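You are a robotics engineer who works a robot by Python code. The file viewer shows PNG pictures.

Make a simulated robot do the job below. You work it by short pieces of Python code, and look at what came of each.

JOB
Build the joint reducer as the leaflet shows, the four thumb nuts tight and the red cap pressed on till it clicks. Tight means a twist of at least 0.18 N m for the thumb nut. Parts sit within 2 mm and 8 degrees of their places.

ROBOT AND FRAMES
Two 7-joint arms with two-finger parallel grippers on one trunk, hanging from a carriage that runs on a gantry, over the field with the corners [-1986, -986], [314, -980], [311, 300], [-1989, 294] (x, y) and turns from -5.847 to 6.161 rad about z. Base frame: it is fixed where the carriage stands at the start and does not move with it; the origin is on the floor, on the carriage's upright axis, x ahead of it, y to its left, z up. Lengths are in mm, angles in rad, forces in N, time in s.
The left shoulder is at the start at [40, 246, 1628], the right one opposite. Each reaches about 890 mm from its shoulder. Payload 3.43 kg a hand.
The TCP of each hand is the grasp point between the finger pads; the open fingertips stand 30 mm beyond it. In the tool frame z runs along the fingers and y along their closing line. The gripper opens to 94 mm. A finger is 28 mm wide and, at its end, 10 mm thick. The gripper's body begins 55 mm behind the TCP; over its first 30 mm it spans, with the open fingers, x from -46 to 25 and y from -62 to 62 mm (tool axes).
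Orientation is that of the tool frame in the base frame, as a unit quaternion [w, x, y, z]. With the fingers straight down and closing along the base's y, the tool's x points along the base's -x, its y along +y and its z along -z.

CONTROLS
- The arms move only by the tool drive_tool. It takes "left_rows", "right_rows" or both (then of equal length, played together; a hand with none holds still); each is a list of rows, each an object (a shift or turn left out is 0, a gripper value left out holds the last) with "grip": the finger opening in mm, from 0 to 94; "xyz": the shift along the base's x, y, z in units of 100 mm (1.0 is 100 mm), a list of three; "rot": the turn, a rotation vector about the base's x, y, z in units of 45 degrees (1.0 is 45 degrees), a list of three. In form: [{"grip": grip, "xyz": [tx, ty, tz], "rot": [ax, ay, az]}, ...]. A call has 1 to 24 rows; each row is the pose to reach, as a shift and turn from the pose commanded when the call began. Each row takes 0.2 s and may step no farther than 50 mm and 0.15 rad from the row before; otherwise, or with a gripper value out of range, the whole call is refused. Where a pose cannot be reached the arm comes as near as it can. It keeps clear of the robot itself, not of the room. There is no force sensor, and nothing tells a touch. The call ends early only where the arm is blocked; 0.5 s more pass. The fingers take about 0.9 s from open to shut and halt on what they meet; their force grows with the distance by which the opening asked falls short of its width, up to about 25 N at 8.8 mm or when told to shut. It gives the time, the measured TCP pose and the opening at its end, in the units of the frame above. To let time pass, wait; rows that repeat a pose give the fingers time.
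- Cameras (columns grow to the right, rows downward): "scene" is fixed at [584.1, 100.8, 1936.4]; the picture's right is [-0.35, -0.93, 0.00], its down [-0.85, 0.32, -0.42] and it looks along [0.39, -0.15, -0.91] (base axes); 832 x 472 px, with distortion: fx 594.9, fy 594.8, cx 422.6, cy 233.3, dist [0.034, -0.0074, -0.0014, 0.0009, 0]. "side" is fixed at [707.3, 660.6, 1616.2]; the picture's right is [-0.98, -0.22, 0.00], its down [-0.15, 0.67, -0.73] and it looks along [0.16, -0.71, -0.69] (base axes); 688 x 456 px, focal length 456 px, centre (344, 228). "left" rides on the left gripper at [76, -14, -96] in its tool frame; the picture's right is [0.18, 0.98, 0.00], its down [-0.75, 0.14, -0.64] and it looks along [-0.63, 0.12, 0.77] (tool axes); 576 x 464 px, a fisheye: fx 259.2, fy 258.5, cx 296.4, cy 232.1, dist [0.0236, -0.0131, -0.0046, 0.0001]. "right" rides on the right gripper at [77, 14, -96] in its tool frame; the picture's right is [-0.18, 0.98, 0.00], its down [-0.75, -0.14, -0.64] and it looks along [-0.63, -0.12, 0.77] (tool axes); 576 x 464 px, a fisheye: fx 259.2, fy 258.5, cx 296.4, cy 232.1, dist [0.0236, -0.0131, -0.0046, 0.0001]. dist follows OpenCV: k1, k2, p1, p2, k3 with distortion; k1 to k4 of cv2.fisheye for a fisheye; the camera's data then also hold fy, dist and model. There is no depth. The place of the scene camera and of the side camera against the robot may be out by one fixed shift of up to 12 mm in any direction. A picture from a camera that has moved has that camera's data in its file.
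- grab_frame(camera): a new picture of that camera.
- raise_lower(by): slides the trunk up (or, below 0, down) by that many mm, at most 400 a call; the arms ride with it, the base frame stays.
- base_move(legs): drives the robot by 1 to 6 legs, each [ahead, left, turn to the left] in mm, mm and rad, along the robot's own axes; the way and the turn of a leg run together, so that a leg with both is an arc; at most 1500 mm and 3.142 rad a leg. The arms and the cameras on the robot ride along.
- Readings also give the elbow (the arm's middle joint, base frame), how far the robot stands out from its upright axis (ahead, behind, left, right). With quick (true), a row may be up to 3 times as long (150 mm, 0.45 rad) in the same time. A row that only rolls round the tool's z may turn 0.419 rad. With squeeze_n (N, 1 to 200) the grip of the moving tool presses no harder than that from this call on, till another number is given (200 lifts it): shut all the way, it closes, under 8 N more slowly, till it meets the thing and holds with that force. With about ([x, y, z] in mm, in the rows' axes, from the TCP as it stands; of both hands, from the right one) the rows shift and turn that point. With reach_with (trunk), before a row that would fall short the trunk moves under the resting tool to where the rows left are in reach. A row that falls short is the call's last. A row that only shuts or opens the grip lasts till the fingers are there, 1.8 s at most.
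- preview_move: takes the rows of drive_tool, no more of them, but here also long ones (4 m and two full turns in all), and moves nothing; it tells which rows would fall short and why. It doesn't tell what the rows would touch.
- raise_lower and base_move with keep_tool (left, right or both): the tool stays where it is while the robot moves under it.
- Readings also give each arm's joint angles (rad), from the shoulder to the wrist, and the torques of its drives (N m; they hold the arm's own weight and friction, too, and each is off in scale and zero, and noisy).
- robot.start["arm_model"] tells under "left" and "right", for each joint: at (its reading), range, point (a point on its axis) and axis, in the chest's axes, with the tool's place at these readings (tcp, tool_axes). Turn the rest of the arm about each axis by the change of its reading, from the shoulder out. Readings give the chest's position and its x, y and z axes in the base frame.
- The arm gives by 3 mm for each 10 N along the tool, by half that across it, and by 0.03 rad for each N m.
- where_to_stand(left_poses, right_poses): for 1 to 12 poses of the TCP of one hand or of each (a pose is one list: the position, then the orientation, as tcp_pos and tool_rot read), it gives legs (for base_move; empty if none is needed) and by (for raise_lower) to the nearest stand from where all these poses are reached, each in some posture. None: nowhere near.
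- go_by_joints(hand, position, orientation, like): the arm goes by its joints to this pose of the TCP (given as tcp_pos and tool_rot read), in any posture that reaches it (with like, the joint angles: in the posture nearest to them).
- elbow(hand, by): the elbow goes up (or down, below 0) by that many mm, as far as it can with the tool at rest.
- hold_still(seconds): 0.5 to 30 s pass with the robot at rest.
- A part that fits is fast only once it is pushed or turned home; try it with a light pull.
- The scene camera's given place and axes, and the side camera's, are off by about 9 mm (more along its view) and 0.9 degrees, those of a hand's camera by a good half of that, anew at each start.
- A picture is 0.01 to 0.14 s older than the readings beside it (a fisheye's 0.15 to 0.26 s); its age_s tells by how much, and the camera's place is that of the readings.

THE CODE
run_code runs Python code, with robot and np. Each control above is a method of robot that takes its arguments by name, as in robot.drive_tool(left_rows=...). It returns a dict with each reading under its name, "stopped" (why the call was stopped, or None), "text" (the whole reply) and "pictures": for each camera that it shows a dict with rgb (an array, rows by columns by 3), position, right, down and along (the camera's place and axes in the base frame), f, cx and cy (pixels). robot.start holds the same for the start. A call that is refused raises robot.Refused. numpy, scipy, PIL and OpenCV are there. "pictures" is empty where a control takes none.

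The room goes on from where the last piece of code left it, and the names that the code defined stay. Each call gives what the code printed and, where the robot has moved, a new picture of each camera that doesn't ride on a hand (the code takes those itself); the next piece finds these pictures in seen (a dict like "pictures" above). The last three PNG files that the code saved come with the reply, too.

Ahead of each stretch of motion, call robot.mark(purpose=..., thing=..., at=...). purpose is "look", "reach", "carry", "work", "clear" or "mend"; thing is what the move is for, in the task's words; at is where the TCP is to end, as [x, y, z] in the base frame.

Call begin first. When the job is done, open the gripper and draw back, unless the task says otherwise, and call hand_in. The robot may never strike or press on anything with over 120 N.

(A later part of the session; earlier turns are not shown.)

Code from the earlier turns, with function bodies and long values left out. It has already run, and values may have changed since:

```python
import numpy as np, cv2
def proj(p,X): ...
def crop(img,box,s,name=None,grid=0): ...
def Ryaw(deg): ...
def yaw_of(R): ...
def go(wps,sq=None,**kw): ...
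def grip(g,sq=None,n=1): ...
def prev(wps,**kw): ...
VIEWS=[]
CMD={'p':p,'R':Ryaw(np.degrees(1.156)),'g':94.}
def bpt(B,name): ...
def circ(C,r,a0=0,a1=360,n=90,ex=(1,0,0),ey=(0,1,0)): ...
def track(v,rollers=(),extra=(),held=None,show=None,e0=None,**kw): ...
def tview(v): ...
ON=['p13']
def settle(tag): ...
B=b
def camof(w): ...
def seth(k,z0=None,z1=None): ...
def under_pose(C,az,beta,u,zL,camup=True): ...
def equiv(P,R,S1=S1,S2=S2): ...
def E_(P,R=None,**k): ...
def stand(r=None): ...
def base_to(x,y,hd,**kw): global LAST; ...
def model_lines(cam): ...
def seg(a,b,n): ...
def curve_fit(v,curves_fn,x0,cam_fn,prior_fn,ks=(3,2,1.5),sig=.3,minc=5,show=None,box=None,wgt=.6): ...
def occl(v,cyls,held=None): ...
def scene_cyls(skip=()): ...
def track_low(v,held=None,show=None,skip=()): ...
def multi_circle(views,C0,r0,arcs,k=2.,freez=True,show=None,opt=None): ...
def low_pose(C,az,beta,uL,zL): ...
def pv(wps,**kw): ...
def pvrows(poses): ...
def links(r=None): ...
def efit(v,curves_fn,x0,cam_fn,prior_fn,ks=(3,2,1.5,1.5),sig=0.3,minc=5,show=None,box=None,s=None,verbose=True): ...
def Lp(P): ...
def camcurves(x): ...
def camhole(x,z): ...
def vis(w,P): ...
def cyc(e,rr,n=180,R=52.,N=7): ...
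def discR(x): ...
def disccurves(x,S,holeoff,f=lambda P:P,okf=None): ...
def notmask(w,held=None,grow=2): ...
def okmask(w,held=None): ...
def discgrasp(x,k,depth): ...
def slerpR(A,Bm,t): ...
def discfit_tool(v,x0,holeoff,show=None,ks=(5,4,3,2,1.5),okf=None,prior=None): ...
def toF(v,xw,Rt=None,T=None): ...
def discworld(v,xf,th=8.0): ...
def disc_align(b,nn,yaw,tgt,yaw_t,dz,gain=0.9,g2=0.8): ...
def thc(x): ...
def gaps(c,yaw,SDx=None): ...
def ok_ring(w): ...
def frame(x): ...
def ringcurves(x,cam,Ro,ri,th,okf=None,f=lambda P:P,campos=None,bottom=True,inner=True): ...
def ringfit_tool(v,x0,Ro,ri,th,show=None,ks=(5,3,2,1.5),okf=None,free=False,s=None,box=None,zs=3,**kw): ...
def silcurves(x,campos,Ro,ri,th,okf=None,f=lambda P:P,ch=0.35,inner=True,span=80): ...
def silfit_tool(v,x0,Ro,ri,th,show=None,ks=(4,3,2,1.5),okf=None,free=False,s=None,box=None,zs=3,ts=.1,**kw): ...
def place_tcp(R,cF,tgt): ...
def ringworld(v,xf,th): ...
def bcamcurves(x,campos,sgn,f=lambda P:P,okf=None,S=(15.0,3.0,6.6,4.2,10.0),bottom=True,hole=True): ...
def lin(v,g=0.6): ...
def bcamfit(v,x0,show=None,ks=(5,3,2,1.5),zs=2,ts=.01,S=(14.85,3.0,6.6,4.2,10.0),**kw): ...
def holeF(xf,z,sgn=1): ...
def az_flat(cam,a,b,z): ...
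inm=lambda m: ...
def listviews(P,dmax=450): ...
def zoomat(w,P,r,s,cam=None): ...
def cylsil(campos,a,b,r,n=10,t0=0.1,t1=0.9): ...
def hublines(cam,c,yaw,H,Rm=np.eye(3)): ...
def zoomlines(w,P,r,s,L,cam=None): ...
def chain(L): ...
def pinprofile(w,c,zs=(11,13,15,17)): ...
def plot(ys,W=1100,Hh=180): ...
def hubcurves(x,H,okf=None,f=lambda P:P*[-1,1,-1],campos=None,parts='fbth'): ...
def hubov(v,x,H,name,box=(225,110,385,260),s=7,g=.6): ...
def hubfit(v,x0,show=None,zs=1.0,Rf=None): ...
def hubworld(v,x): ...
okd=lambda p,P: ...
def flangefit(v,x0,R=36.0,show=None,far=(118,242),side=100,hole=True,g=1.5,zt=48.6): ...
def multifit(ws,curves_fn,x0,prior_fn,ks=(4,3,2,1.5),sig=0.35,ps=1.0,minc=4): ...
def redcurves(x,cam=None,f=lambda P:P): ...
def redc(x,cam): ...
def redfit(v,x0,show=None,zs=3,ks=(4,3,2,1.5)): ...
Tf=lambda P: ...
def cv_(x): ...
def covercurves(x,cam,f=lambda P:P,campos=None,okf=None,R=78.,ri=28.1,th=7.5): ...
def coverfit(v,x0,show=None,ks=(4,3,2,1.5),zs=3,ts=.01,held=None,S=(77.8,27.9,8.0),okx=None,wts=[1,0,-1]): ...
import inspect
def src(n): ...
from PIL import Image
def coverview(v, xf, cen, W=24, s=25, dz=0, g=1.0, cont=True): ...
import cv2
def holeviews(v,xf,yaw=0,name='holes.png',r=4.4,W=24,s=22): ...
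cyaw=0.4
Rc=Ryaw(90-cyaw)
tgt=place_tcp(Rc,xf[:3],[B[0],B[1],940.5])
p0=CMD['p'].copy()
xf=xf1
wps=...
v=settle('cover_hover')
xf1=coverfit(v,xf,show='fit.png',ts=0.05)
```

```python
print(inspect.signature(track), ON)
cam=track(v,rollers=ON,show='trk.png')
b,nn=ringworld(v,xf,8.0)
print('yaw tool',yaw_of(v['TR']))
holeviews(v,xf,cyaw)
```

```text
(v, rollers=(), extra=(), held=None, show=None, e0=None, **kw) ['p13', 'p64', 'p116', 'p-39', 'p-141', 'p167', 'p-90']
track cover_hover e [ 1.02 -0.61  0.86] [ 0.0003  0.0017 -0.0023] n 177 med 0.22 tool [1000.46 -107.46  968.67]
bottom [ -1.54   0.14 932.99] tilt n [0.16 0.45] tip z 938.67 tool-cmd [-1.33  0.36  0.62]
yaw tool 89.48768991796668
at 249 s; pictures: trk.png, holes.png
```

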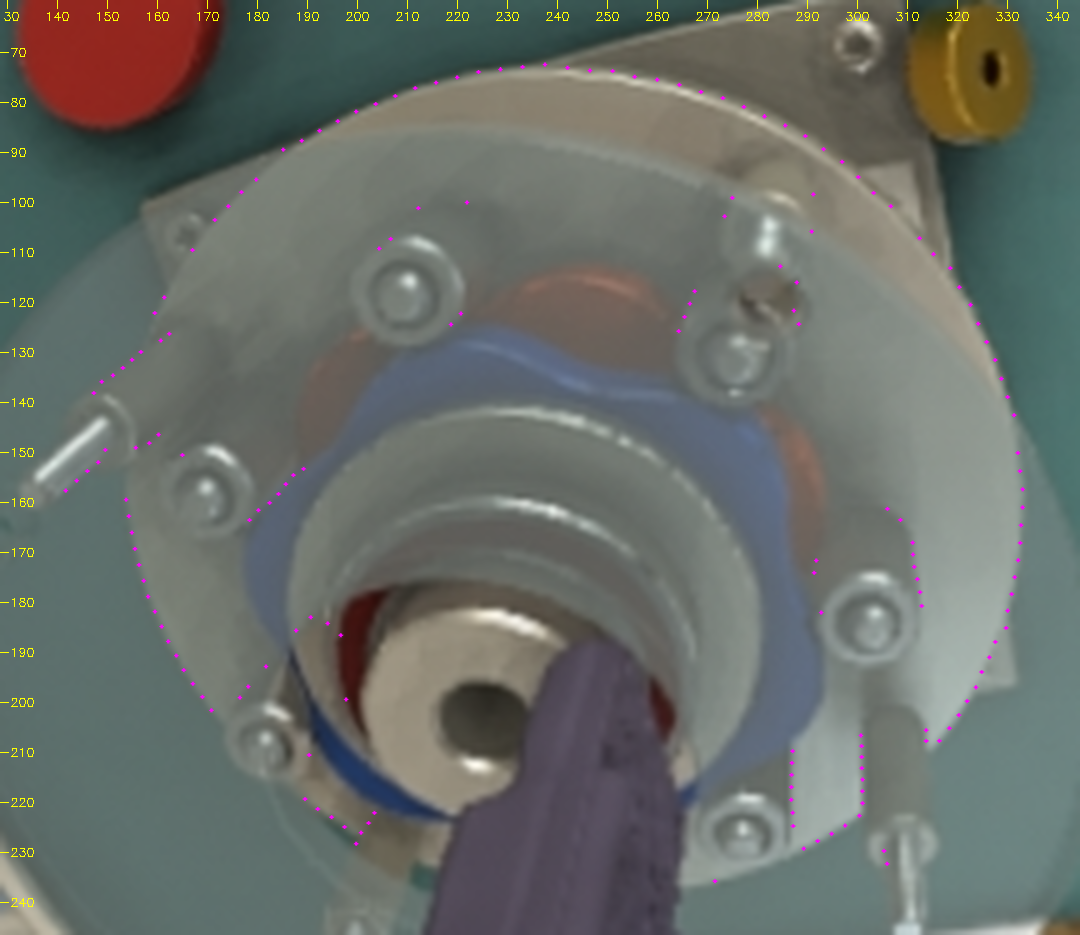

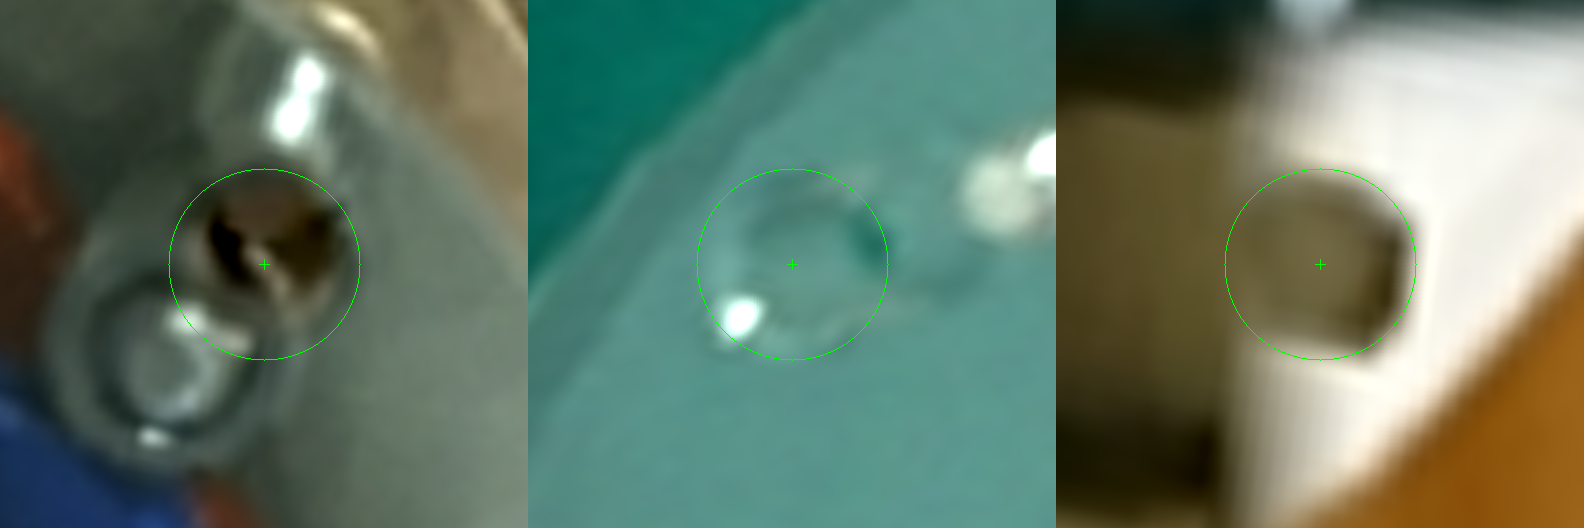

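```python
def coverzoom(v,xf,cyaw,name='z.png',rh=3.4,s=22,hw=16):
    cam=camof(v); tv=tview(v); ims=[]
    for a,sn in ((135,'s-135'),(-135,'s-45'),(45,'s135'),(-45,'s45')):
        c=69*np.array([np.cos(np.radians(a+cyaw)),np.sin(np.radians(a+cyaw)),0])
        Rm=frame(xf)
        top=(circ(c,rh,n=40)@Rm.T+xf[:3])*[-1,1,-1]; bot=(circ(c-[0,0,8],rh,n=40)@Rm.T+xf[:3])*[-1,1,-1]
        S=bpt(B,sn+':t'); S=np.array([S[0],S[1],925.])
        u0=proj(tv,bot).mean(0); x0,y0=int(u0[0])-hw,int(u0[1])-hw
        im=v['rgbf'][y0:y0+2*hw,x0:x0+2*hw]; lo,hi=np.percentile(im,1),np.percentile(im,98); im=np.clip((im-lo)/(hi-lo)*255,0,255).astype(np.uint8)
        im=cv2.resize(im,None,fx=s,fy=s,interpolation=cv2.INTER_CUBIC)
        def dr(uv,col):
            q=((uv-[x0,y0]+0.5)*s).astype(np.int32); cv2.polylines(im,[q],False,col,1,cv2.LINE_AA)
        dr(proj(tv,top),(0,255,0)); dr(proj(tv,bot),(0,160,0))
        dr(proj(cam,circ(S,2.0,n=40)),(255,0,255)); dr(proj(cam,circ(S-[0,0,19],6,n=40)),(255,0,255))
        for L in cylsil(cam['position'],S-[0,0,19],S-[0,0,1],3.0,t0=0,t1=1): dr(proj(cam,L[0] if isinstance(L,tuple) else L),(255,0,255))
        ims.append(im)
        hw_=v['T']+v['TR']@(bot.mean(0)); print(sn,'hole-stud',(hw_-S).round(2))
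    Image.fromarray(np.vstack([np.hstack(ims[:2]),np.hstack(ims[2:])])).save(name)
coverzoom(v,xf,cyaw)
```

```text
s-135 hole-stud [-1.69  0.29  8.51]
s-45 hole-stud [-1.69  0.    8.24]
s135 hole-stud [-1.4   0.29  7.75]
s45 hole-stud [-1.4  -0.    7.48]
at 249 s; pictures: z.png
```

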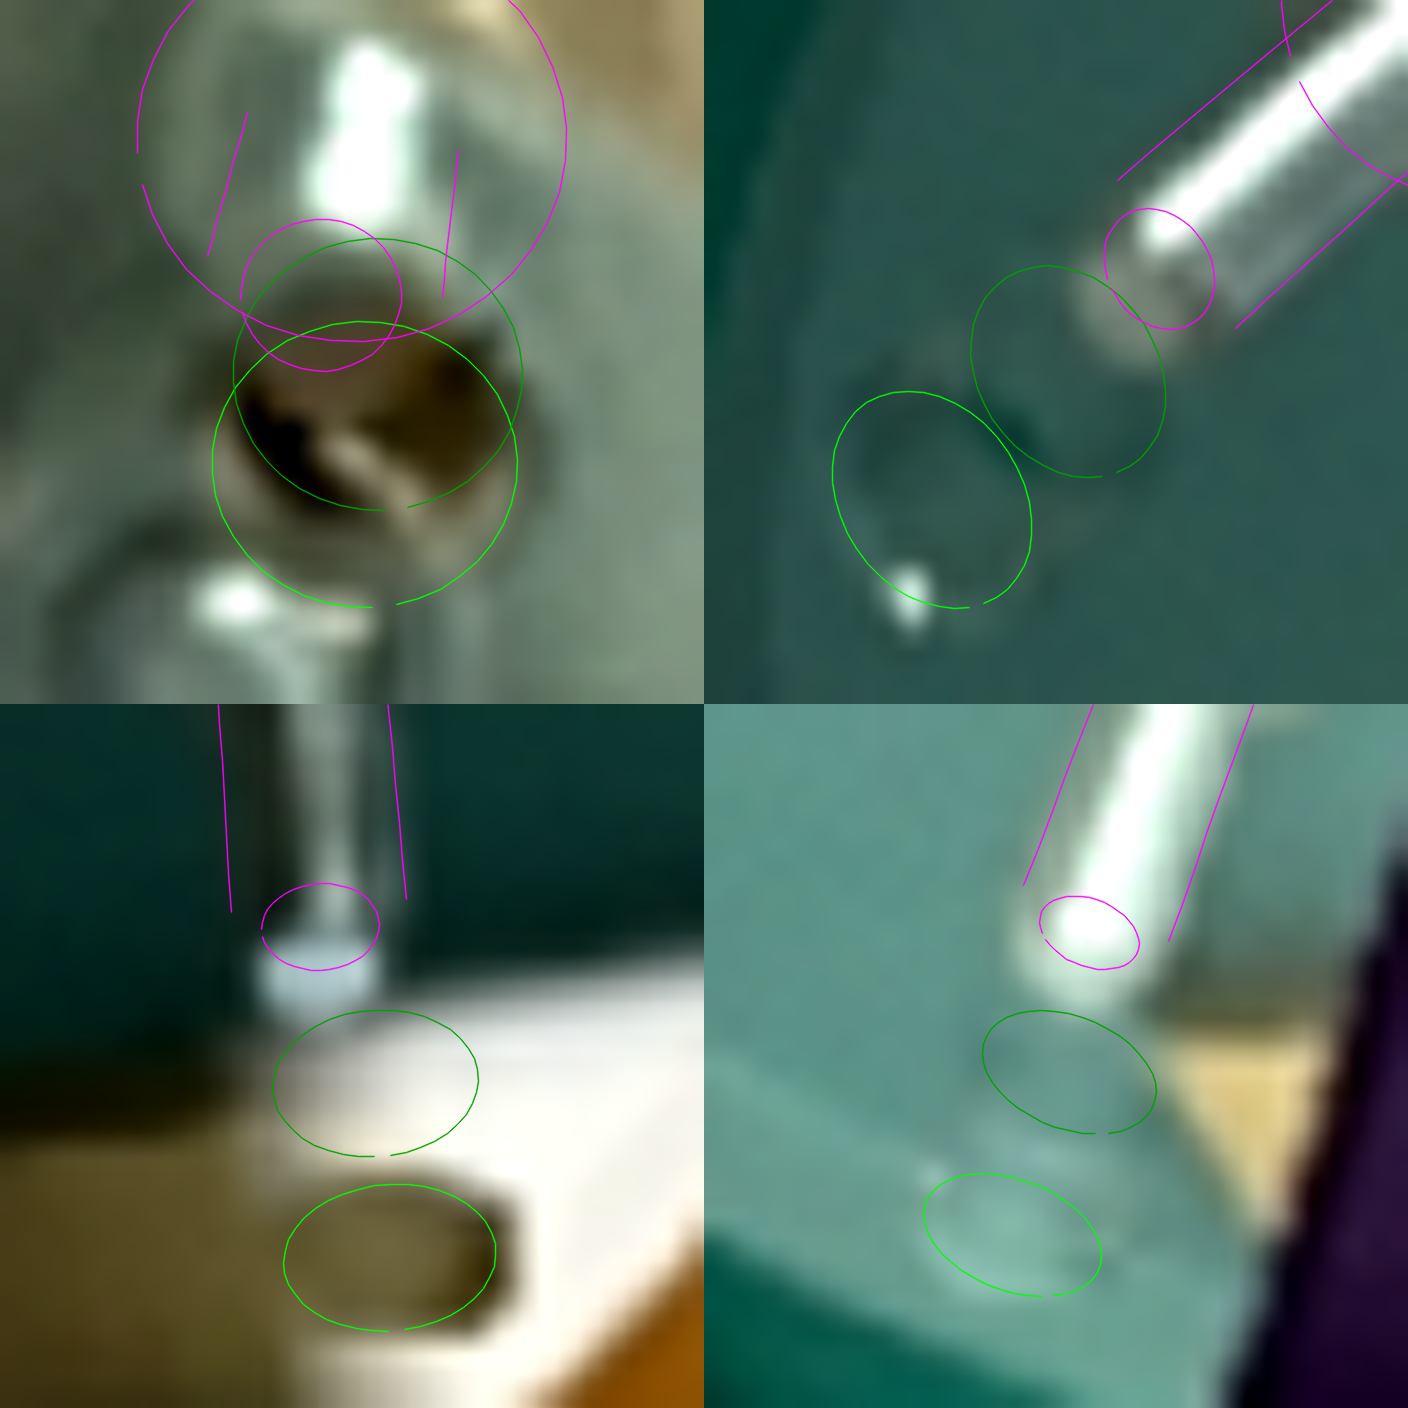

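```python
w1=disc_align(b,nn,yaw_of(v['TR'])+cyaw,B[:2],90.0+np.degrees(B[2]),-3.8,gain=0.95,g2=0.8)
r=go([w1])
v=settle('cover_low')
cam=track(v,rollers=ON)
b,nn=ringworld(v,xf,8.0); print('yaw',yaw_of(v['TR'])+cyaw)
coverzoom(v,xf,cyaw)
```

```text
dp [ 1.39 -0.48 -3.8 ] rot [ 0.36 -0.13  0.14]
[1 rows] t 249.5 tcp [1001.6 -109.1  963.5] err [-1.6 -0.8 -0.8] rerr [-0.003  0.005 -0.001] gap 52.5 q [ 1.18  1.97 -1.59  1.66 -1.17  0.12  1.29] tq [0.8, 7.97, 8.8, -0.88, 0.17, -0.1, 0.18] chest 1296.2 
look cover_low 119 n 4 of 5 tcp [1001.39 -106.81  963.97] err [-1.78  1.49 -0.29] [ 0.0019  0.0064 -0.0018]
track cover_low e [ 0.84 -1.45  1.25] [ 0.      0.0022 -0.0012] n 183 med 0.23 tool [1002.24 -108.26  965.21]
bottom [  0.21  -0.3  929.5 ] tilt n [ 0.2  -0.03] tip z 935.21 tool-cmd [-0.93  0.04  0.96]
yaw 89.95873596584505
s-135 hole-stud [ 0.13 -0.21  4.65]
s-45 hole-stud [ 0.13 -0.38  4.3 ]
s135 hole-stud [ 0.29 -0.21  4.7 ]
s45 hole-stud [ 0.29 -0.38  4.35]
at 250 s; pictures: scene, side, z.png
```

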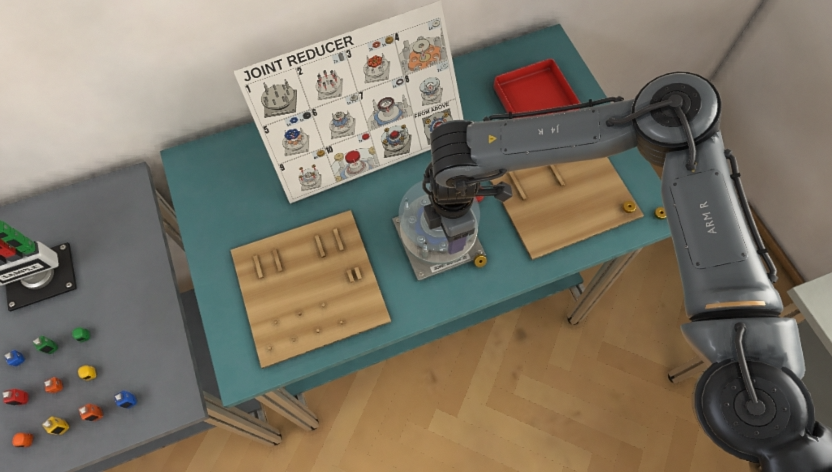

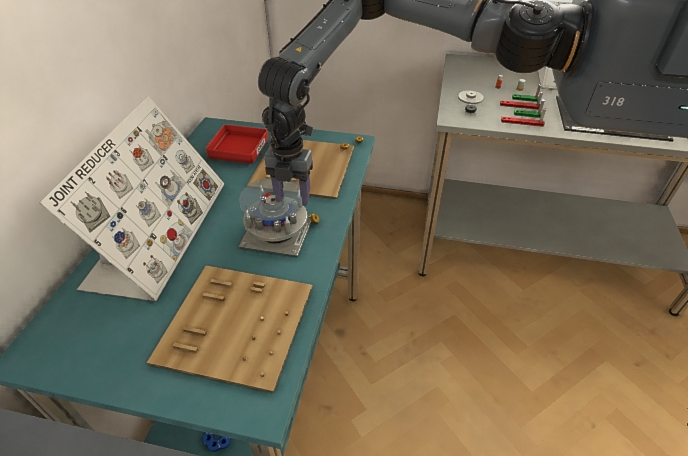

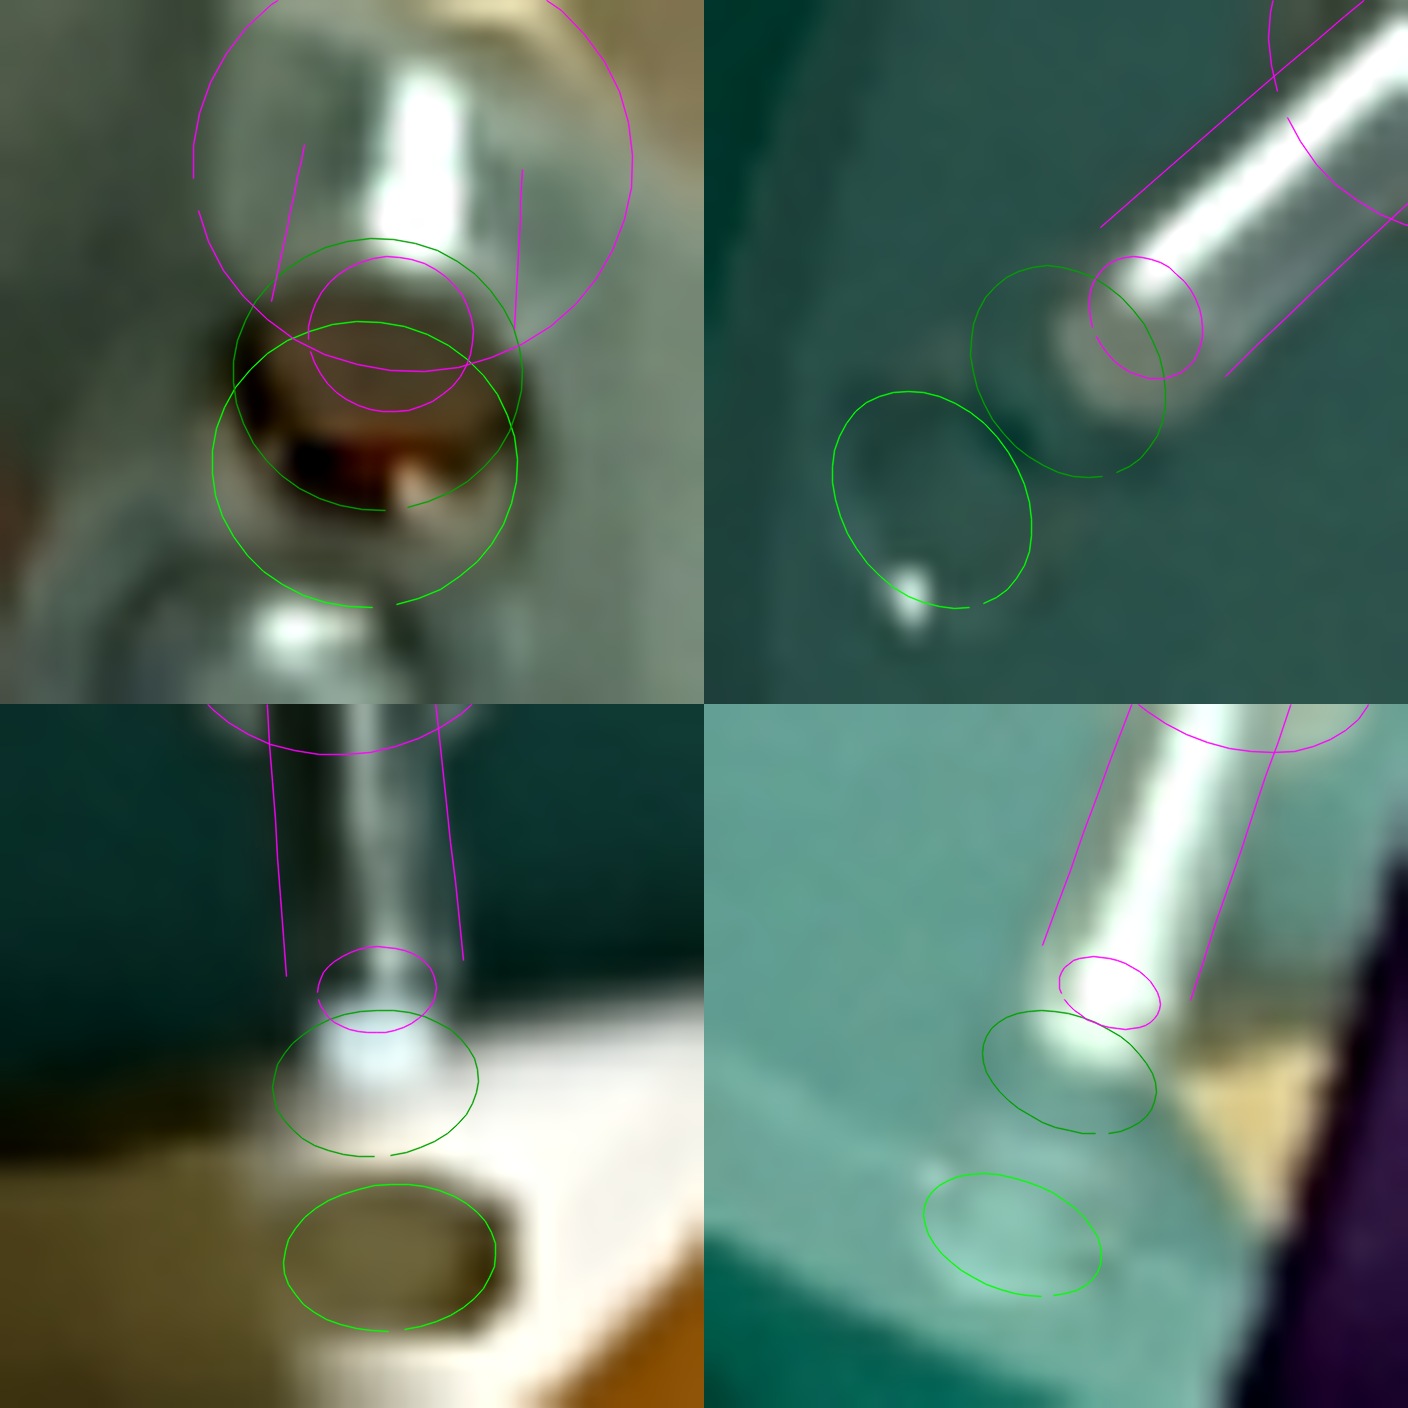

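```python
r=go([dict(p=CMD['p']+[-0.15,0.25,-6.2],R=CMD['R'],v=3.5)])
v=settle('cover_in')
cam=track(v,rollers=ON)
b,nn=ringworld(v,xf,8.0); print('yaw',yaw_of(v['TR'])+cyaw)
coverzoom(v,xf,cyaw)
```

```text
[2 rows] t 250.5 tcp [1001.3 -106.9  959.5] err [-1.7  1.1  1.4] rerr [-0.003  0.002 -0.001] gap 52.5 q [ 1.17  1.96 -1.6   1.65 -1.16  0.12  1.29] tq [0.51, 8.49, 6.81, -1.71, 0.83, -0.42, 0.06] chest 1296.3 
look cover_in 120 n 4 of 5 tcp [1001.61 -105.2   959.52] err [-1.41  2.85  1.47] [ 0.0021  0.0034 -0.0022]
track cover_in e [ 0.92 -2.29  0.78] [-0.0007  0.0018 -0.0012] n 194 med 0.19 tool [1002.52 -107.49  960.3 ]
bottom [  0.62   0.43 924.76] tilt n [0.01 0.  ] tip z 930.3 tool-cmd [-0.5   0.56  2.25]
yaw 89.94211773885306
s-135 hole-stud [ 0.52  0.53 -0.23]
s-45 hole-stud [ 0.52  0.34 -0.25]
s135 hole-stud [ 0.72  0.53 -0.23]
s45 hole-stud [ 0.72  0.34 -0.25]
at 251 s; pictures: scene, side, z.png
```

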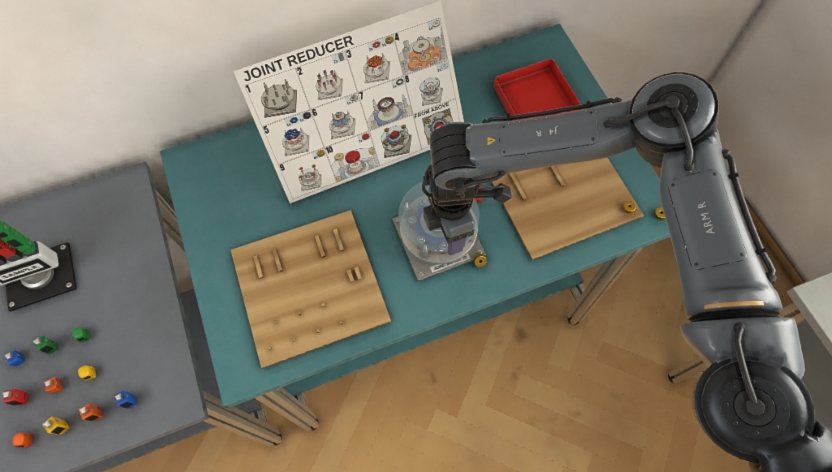

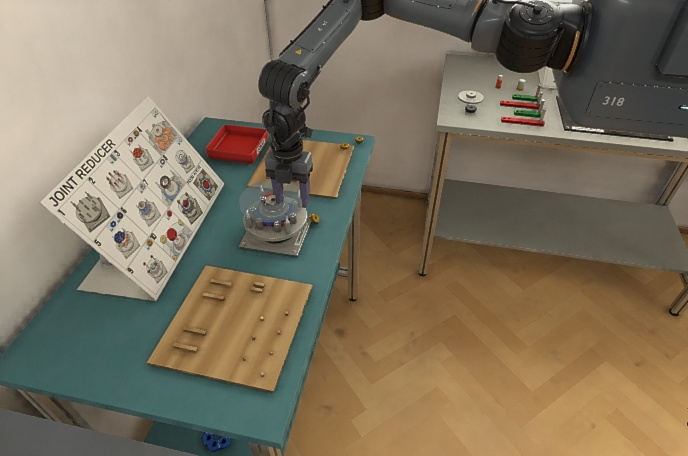

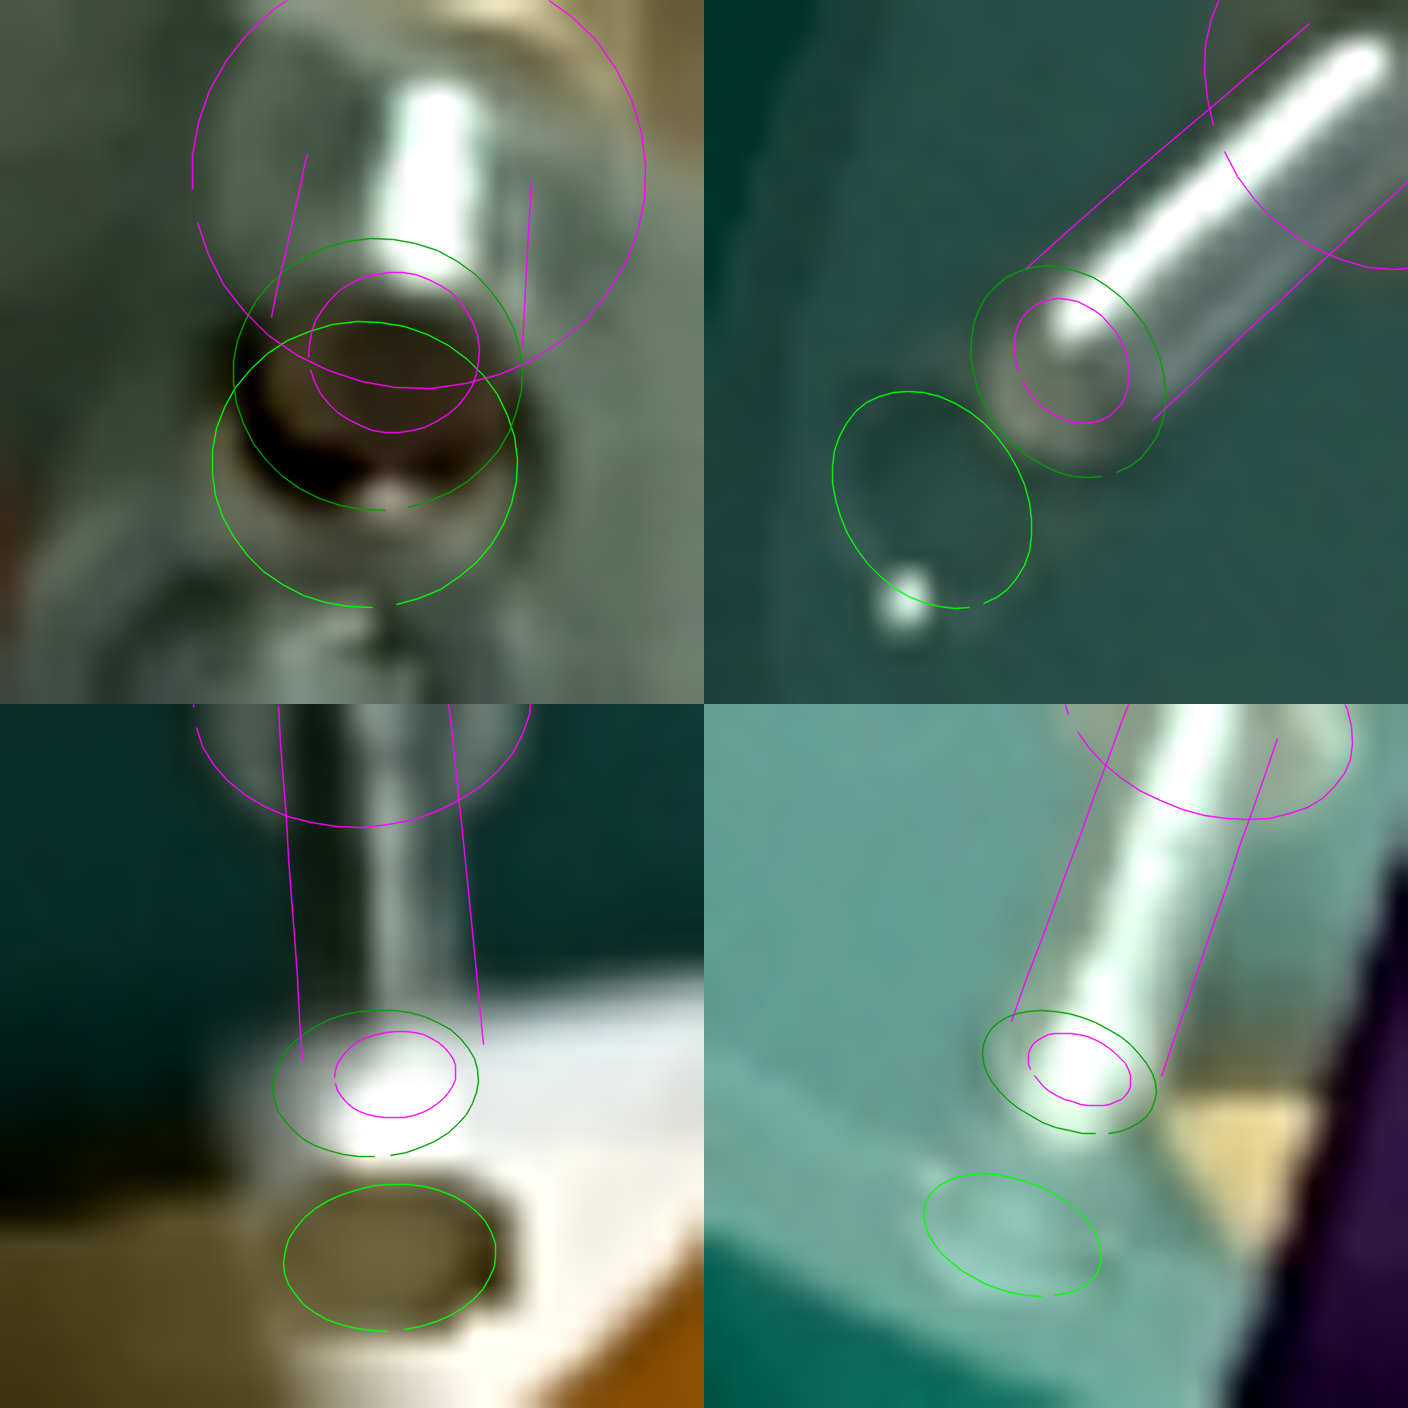

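```python
robot.mark(purpose='clear',thing='clear cover',at=[float(a) for a in CMD['p']])
r=grip(62)
v=settle('cover_rel')
cam=track(v,rollers=ON)
Image.fromarray(v['rgb']).resize((1152,928),Image.LANCZOS).save('cur.png')
crop(v['rgb'],(100,60,360,300),5,'z.png')
```

```text
[1 rows] t 251.8 tcp [1000.4 -106.6  959.2] err [-2.6  1.4  1.1] rerr [-0.002  0.001 -0.001] gap 61.8 q [ 1.17  1.96 -1.6   1.66 -1.16  0.12  1.3 ] tq [0.69, 8.04, 6.7, -1.03, 0.56, -0.43, 0.09] chest 1296.2 
look cover_rel 121 n 4 of 5 tcp [1003.06 -106.65  958.18] err [0.04 1.39 0.13] [ 0.0006 -0.0017 -0.003 ]
track cover_rel e [-0.01 -0.68  1.87] [ 0.0001  0.0022 -0.0011] n 178 med 0.22 tool [1003.06 -107.33  960.05]
at 252 s; pictures: scene, side, cur.png, z.png
```

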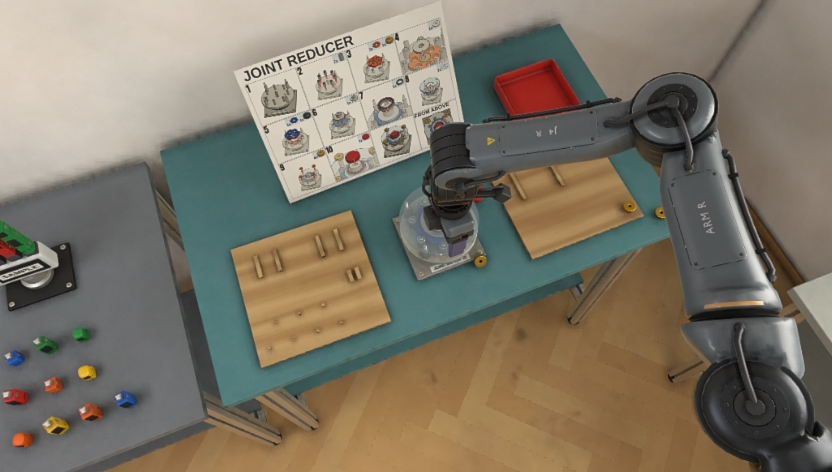

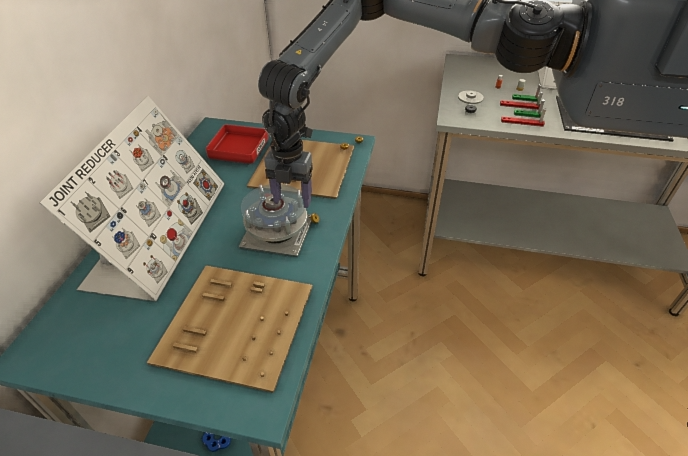

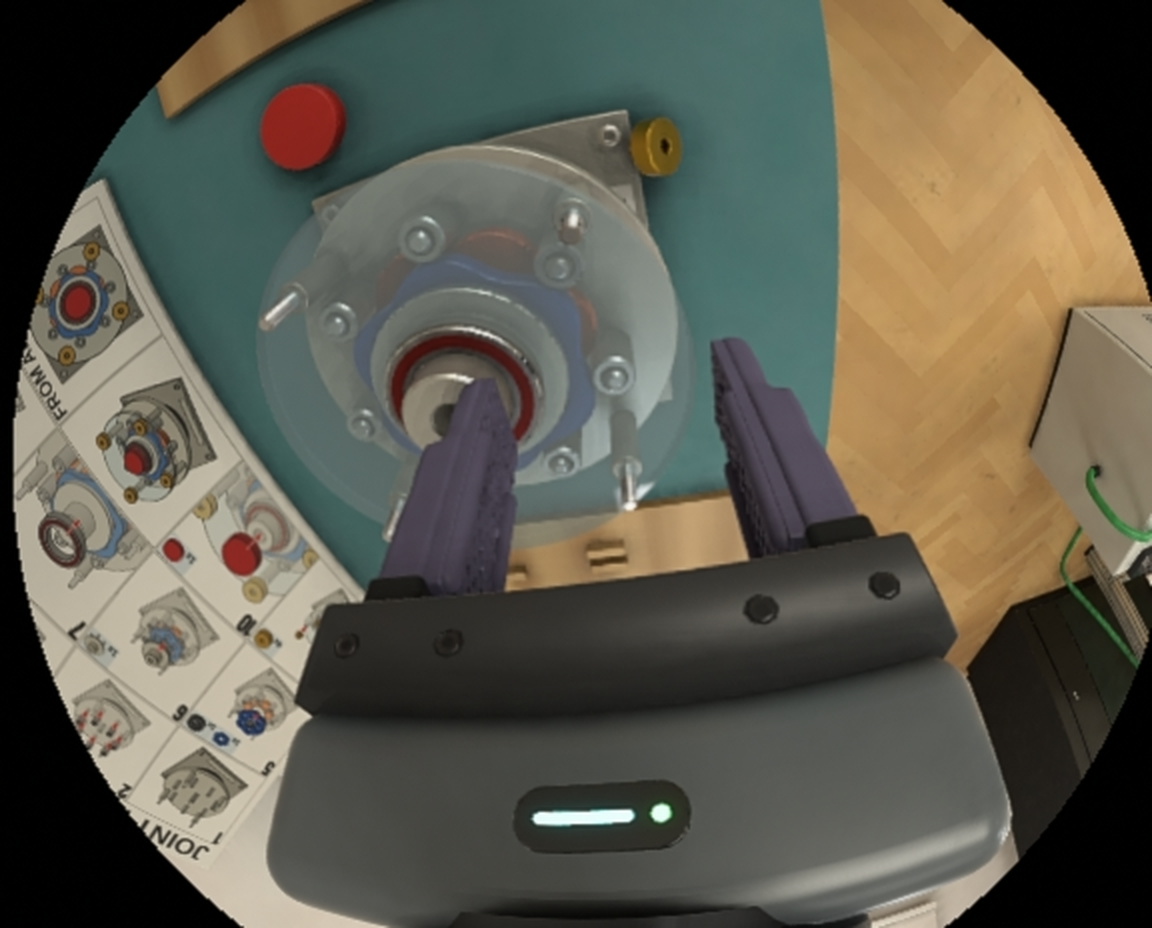

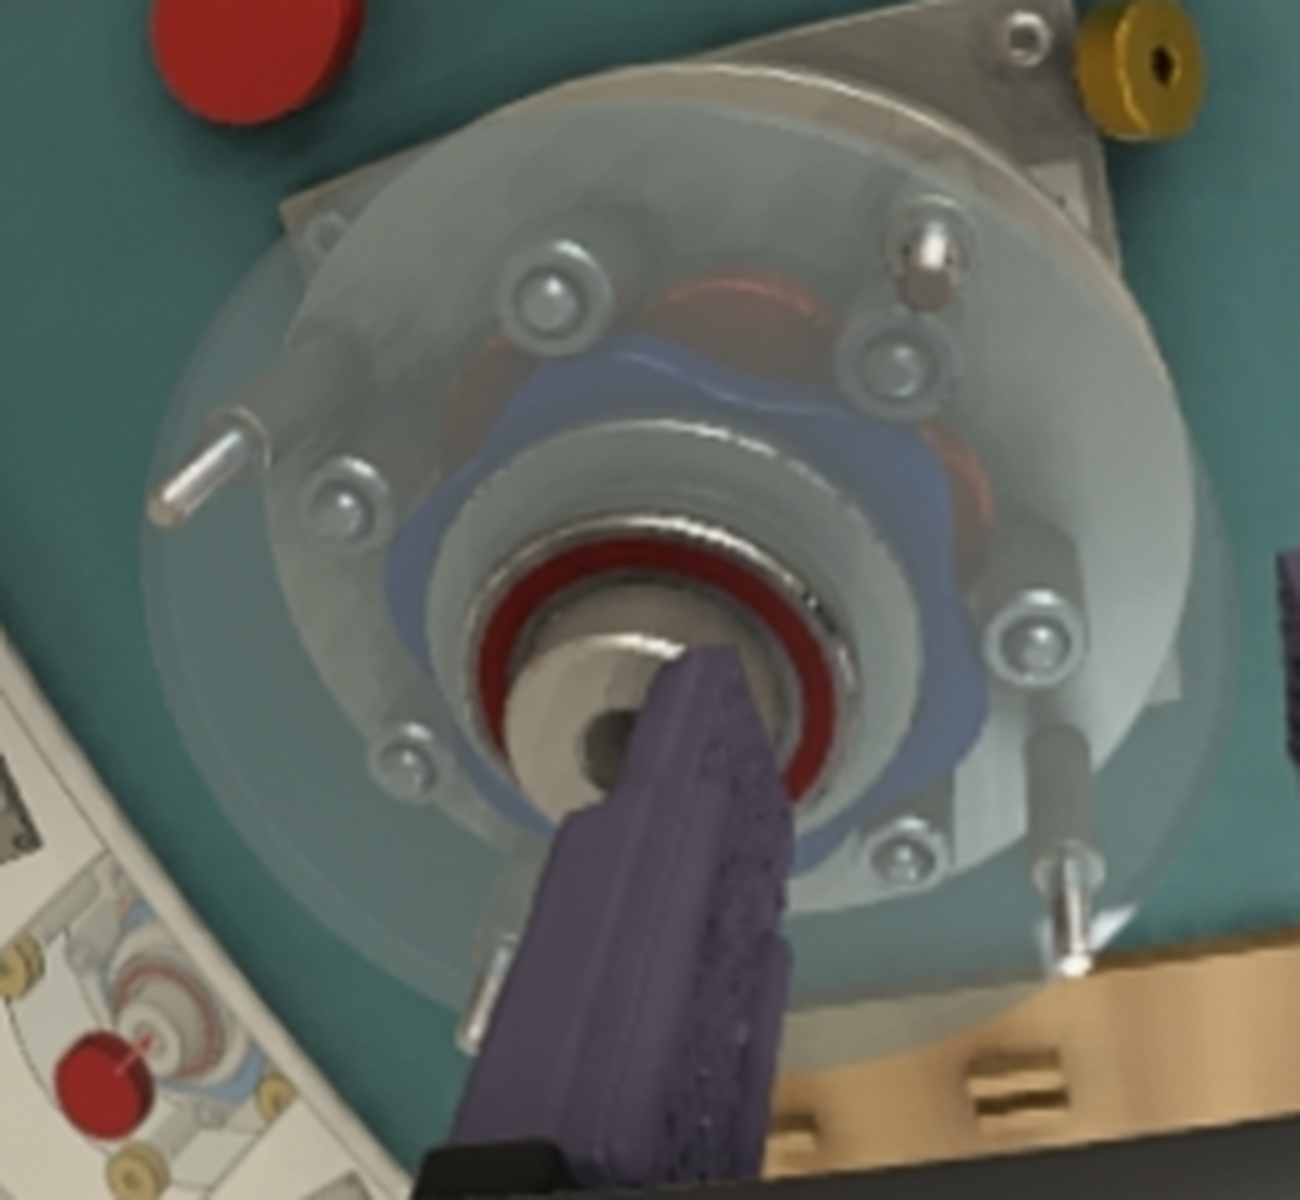

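```python
cam=camof(v)
def covw(x): 
    C=silcurves(x,cam['position'],77.8,27.9,8.0,okf=okmask(v),f=lambda P:P,ch=0.5,span=80,inner=False)
    return [(P,dict(o,wts=[1,1,1])) for P,o in C]
ims=[]
big=cv2.resize(lin(v,1.0)['rgb'] if isinstance(lin(v,1.0),dict) else v['rgb'],None,fx=5,fy=5,interpolation=cv2.INTER_CUBIC)
big=cv2.resize(v['rgb'],None,fx=5,fy=5,interpolation=cv2.INTER_CUBIC)
for z,col in ((914,(0,255,0)),(906,(255,0,255))):
    uv=proj(cam,circ(np.array([B[0],B[1],z]),77.8,n=120))
    for q in uv: cv2.circle(big,tuple(((q+0.5)*5).astype(int)),1,col,-1)
Image.fromarray(big[60*5:300*5,110*5:360*5]).save('z.png')
```

```text
at 252 s; pictures: z.png
```

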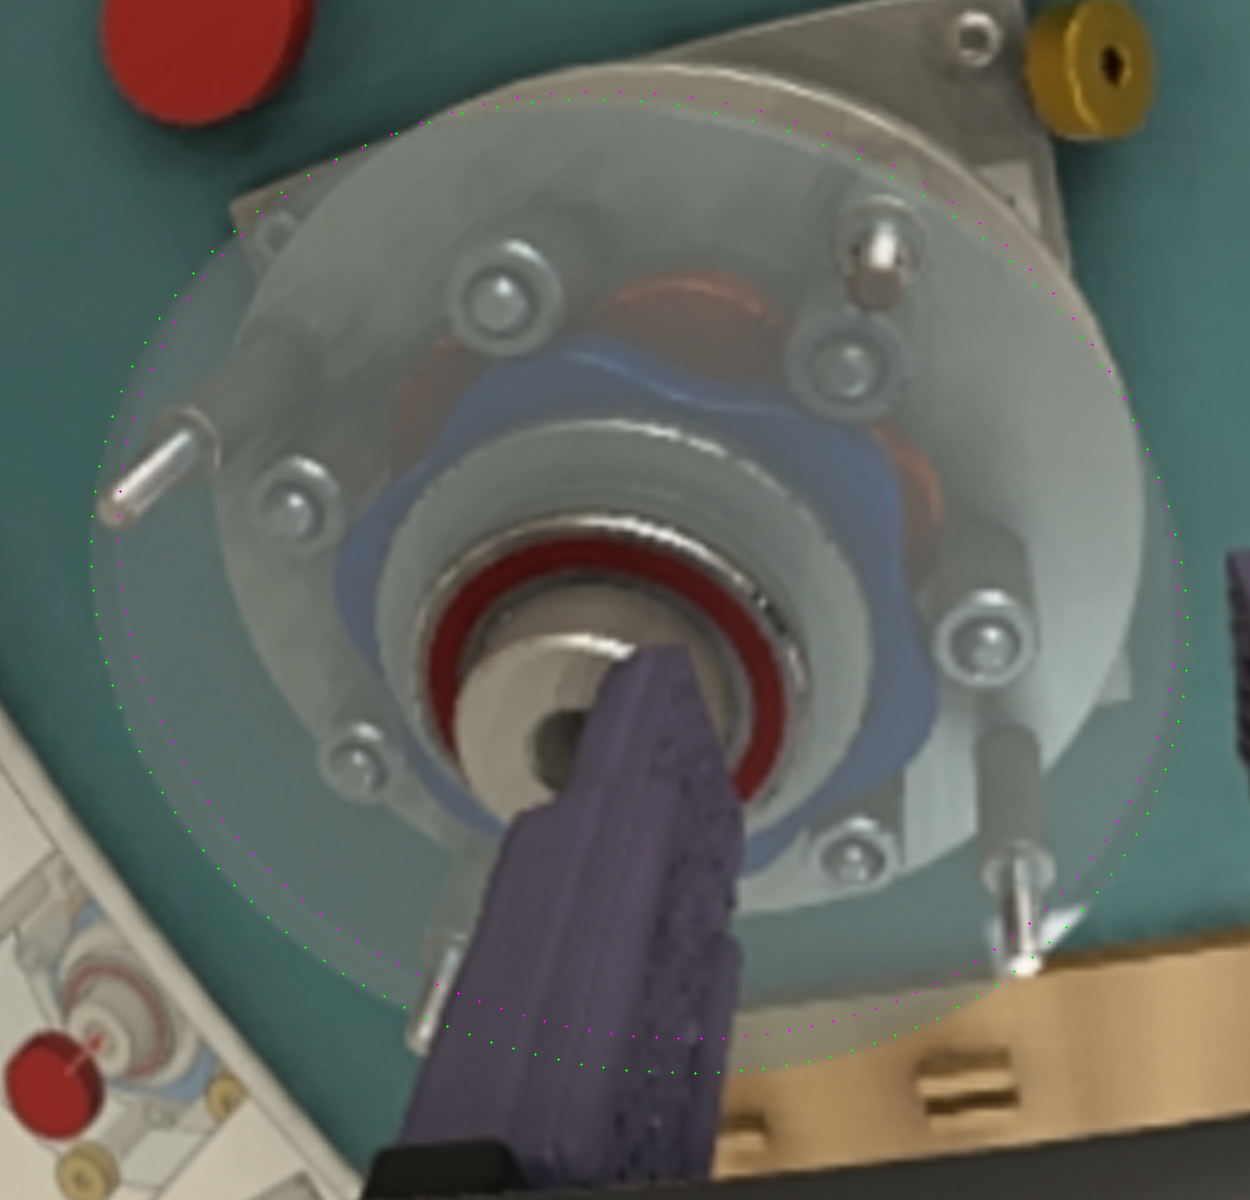

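```python
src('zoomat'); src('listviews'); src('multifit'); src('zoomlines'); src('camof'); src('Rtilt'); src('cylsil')
listviews(np.array([968,-164,830.]))
```

```text
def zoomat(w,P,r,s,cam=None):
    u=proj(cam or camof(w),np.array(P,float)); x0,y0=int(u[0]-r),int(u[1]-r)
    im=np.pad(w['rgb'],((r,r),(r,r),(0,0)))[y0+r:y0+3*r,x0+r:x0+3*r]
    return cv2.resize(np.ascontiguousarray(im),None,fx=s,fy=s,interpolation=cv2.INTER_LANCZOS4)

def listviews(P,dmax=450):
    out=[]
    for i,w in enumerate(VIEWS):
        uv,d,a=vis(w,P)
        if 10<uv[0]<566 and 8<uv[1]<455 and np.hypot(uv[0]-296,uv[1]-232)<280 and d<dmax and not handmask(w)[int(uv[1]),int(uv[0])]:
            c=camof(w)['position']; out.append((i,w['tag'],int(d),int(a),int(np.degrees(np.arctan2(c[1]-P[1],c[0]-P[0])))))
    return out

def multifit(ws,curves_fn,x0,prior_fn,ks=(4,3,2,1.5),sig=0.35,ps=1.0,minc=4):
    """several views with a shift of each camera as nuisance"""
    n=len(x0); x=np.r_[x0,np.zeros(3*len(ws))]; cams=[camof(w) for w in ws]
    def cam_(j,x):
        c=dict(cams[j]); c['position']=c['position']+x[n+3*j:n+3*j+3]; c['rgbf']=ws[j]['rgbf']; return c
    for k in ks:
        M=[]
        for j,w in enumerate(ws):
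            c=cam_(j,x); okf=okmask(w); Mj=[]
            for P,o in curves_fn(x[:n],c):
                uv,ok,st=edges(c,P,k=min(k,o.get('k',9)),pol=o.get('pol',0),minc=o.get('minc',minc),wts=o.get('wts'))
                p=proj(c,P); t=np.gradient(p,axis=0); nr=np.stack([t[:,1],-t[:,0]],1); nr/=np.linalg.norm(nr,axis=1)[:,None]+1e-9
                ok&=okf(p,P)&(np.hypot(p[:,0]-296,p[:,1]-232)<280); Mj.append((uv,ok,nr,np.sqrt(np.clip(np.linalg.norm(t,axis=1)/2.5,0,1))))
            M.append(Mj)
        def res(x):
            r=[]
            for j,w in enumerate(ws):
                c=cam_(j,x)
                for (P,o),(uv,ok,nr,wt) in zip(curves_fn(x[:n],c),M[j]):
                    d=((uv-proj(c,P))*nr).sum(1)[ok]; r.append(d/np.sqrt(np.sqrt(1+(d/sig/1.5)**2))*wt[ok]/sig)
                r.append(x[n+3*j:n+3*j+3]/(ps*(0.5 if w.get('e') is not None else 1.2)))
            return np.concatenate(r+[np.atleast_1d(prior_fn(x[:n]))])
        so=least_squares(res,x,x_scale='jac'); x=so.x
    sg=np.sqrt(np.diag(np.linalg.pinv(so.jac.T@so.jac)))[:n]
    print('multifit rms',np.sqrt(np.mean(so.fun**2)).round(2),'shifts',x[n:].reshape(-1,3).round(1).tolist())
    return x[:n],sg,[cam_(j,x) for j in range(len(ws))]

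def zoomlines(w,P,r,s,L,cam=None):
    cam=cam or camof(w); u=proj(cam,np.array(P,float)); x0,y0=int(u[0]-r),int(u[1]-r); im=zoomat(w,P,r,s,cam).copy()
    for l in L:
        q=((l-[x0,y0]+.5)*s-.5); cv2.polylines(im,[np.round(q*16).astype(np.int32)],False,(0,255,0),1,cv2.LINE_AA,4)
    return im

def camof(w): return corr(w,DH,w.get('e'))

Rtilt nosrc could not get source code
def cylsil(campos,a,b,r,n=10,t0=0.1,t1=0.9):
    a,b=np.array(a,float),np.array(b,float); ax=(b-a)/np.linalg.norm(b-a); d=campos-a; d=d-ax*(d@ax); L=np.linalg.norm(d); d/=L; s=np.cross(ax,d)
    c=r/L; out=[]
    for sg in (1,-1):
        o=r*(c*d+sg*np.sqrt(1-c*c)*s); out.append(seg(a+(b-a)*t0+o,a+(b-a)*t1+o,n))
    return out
at 252 s; pictures: none, as the robot has not moved
```

```python
P1=np.array([968,-164,831.])
lv=listviews(P1,260); print(lv)
sel=[79,90,104,50,118,121]+[l[0] for l in sorted(lv,key=lambda l:l[2])[:6]]
ims=[]
for i in sel:
    im=zoomat(VIEWS[i],P1,24,8).copy(); cv2.putText(im,str(i),(5,20),0,0.7,(255,255,255),2); ims.append(im)
Image.fromarray(np.vstack([np.hstack(ims[k:k+4]) for k in (0,4,8)])).save('z.png')
```

```text
[(10, 'hov_p13', 233, 24, 55), (11, 'in_p13', 222, 25, 54), (12, 'seat_p13', 205, 27, 54), (13, 'rel_p13', 203, 28, 54), (16, 'hov_p64', 234, 25, 75), (17, 'al_p64', 234, 26, 76), (18, 'rel_p64', 207, 29, 77), (22, 'hov_p116', 234, 25, 100), (23, 'al_p116', 233, 25, 101), (24, 'rel_p116', 206, 29, 102), (29, 'rel_p-39', 242, 41, -18), (32, 'hov_p-141', 220, 11, -90), (33, 'al_p-141', 216, 11, -90), (34, 'rel_p-141', 189, 13, -92), (35, 'pre_rl', 198, 72, 165), (38, 'hov_p167', 240, 14, 93), (47, 'hov_p-90', 225, 47, -60), (48, 'al_p-90', 220, 46, -60), (49, 'in_p-90', 216, 48, -60), (50, 'rel_p-90', 203, 52, -60), (55, 'near_cam', 238, 54, 88), (56, 'at_cam',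 229, 54, 87), (57, 'cam_gripped', 229, 54, 87), (65, 'hov_orange', 211, 10, -19), (66, 'al_orange', 207, 10, -19), (67, 'in_orange', 207, 10, -19), (68, 'in_orange2', 207, 10, -17), (69, 'in_orange3', 207, 10, -17), (70, 'in_orange4', 207, 10, -19), (71, 'in_orange5', 207, 10, -19), (72, 'in_orange6', 207, 10, -18), (73, 'in_orange7', 207, 10, -17), (74, 'in_orange8', 207, 10, -18), (75, 'rel_orange', 207, 10, -18), (79, 'hov_washer', 224, 20, -16), (80, 'on_washer', 215, 21, -16), (81, 'dn_washer', 199, 23, -17), (82, 'rel_washer', 199, 22, -17), (83, 'rel_washer2', 199, 23, -18), (86, 'hov_black', 216, 7, 72), (87, 'on_black', 204, 6, 67), (88, 'dn_black', 194, 7, 66), (89, 'rel_black', 194, 7, 64), (90, 'pre_blue', 204, 44, 139), (91, 'at_blue', 186, 48, 140), (92, 'held_blue', 186, 48, 140), (93, 'hov_blue', 211, 7, 73), (94, 'al_blue', 206, 7, 74), (95, 'in_blue', 205, 7, 72), (96, 'in_blue2', 206, 7, 74), (97, 'in_blue3', 205, 7, 75), (98, 'rel_blue', 205, 7, 74), (105, 'in_hub', 253, 27, -8), (106, 'dn_hub', 243, 28, -8), (111, 'dn_bearing', 250, 33, -1), (112, 'rel_bearing', 248, 33, -1), (118, 'cover_hover', 239, 8, -48), (120, 'cover_in', 230, 8, -47), (121, 'cover_rel', 230, 8, -47)]
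at 252 s; pictures: z.png
```

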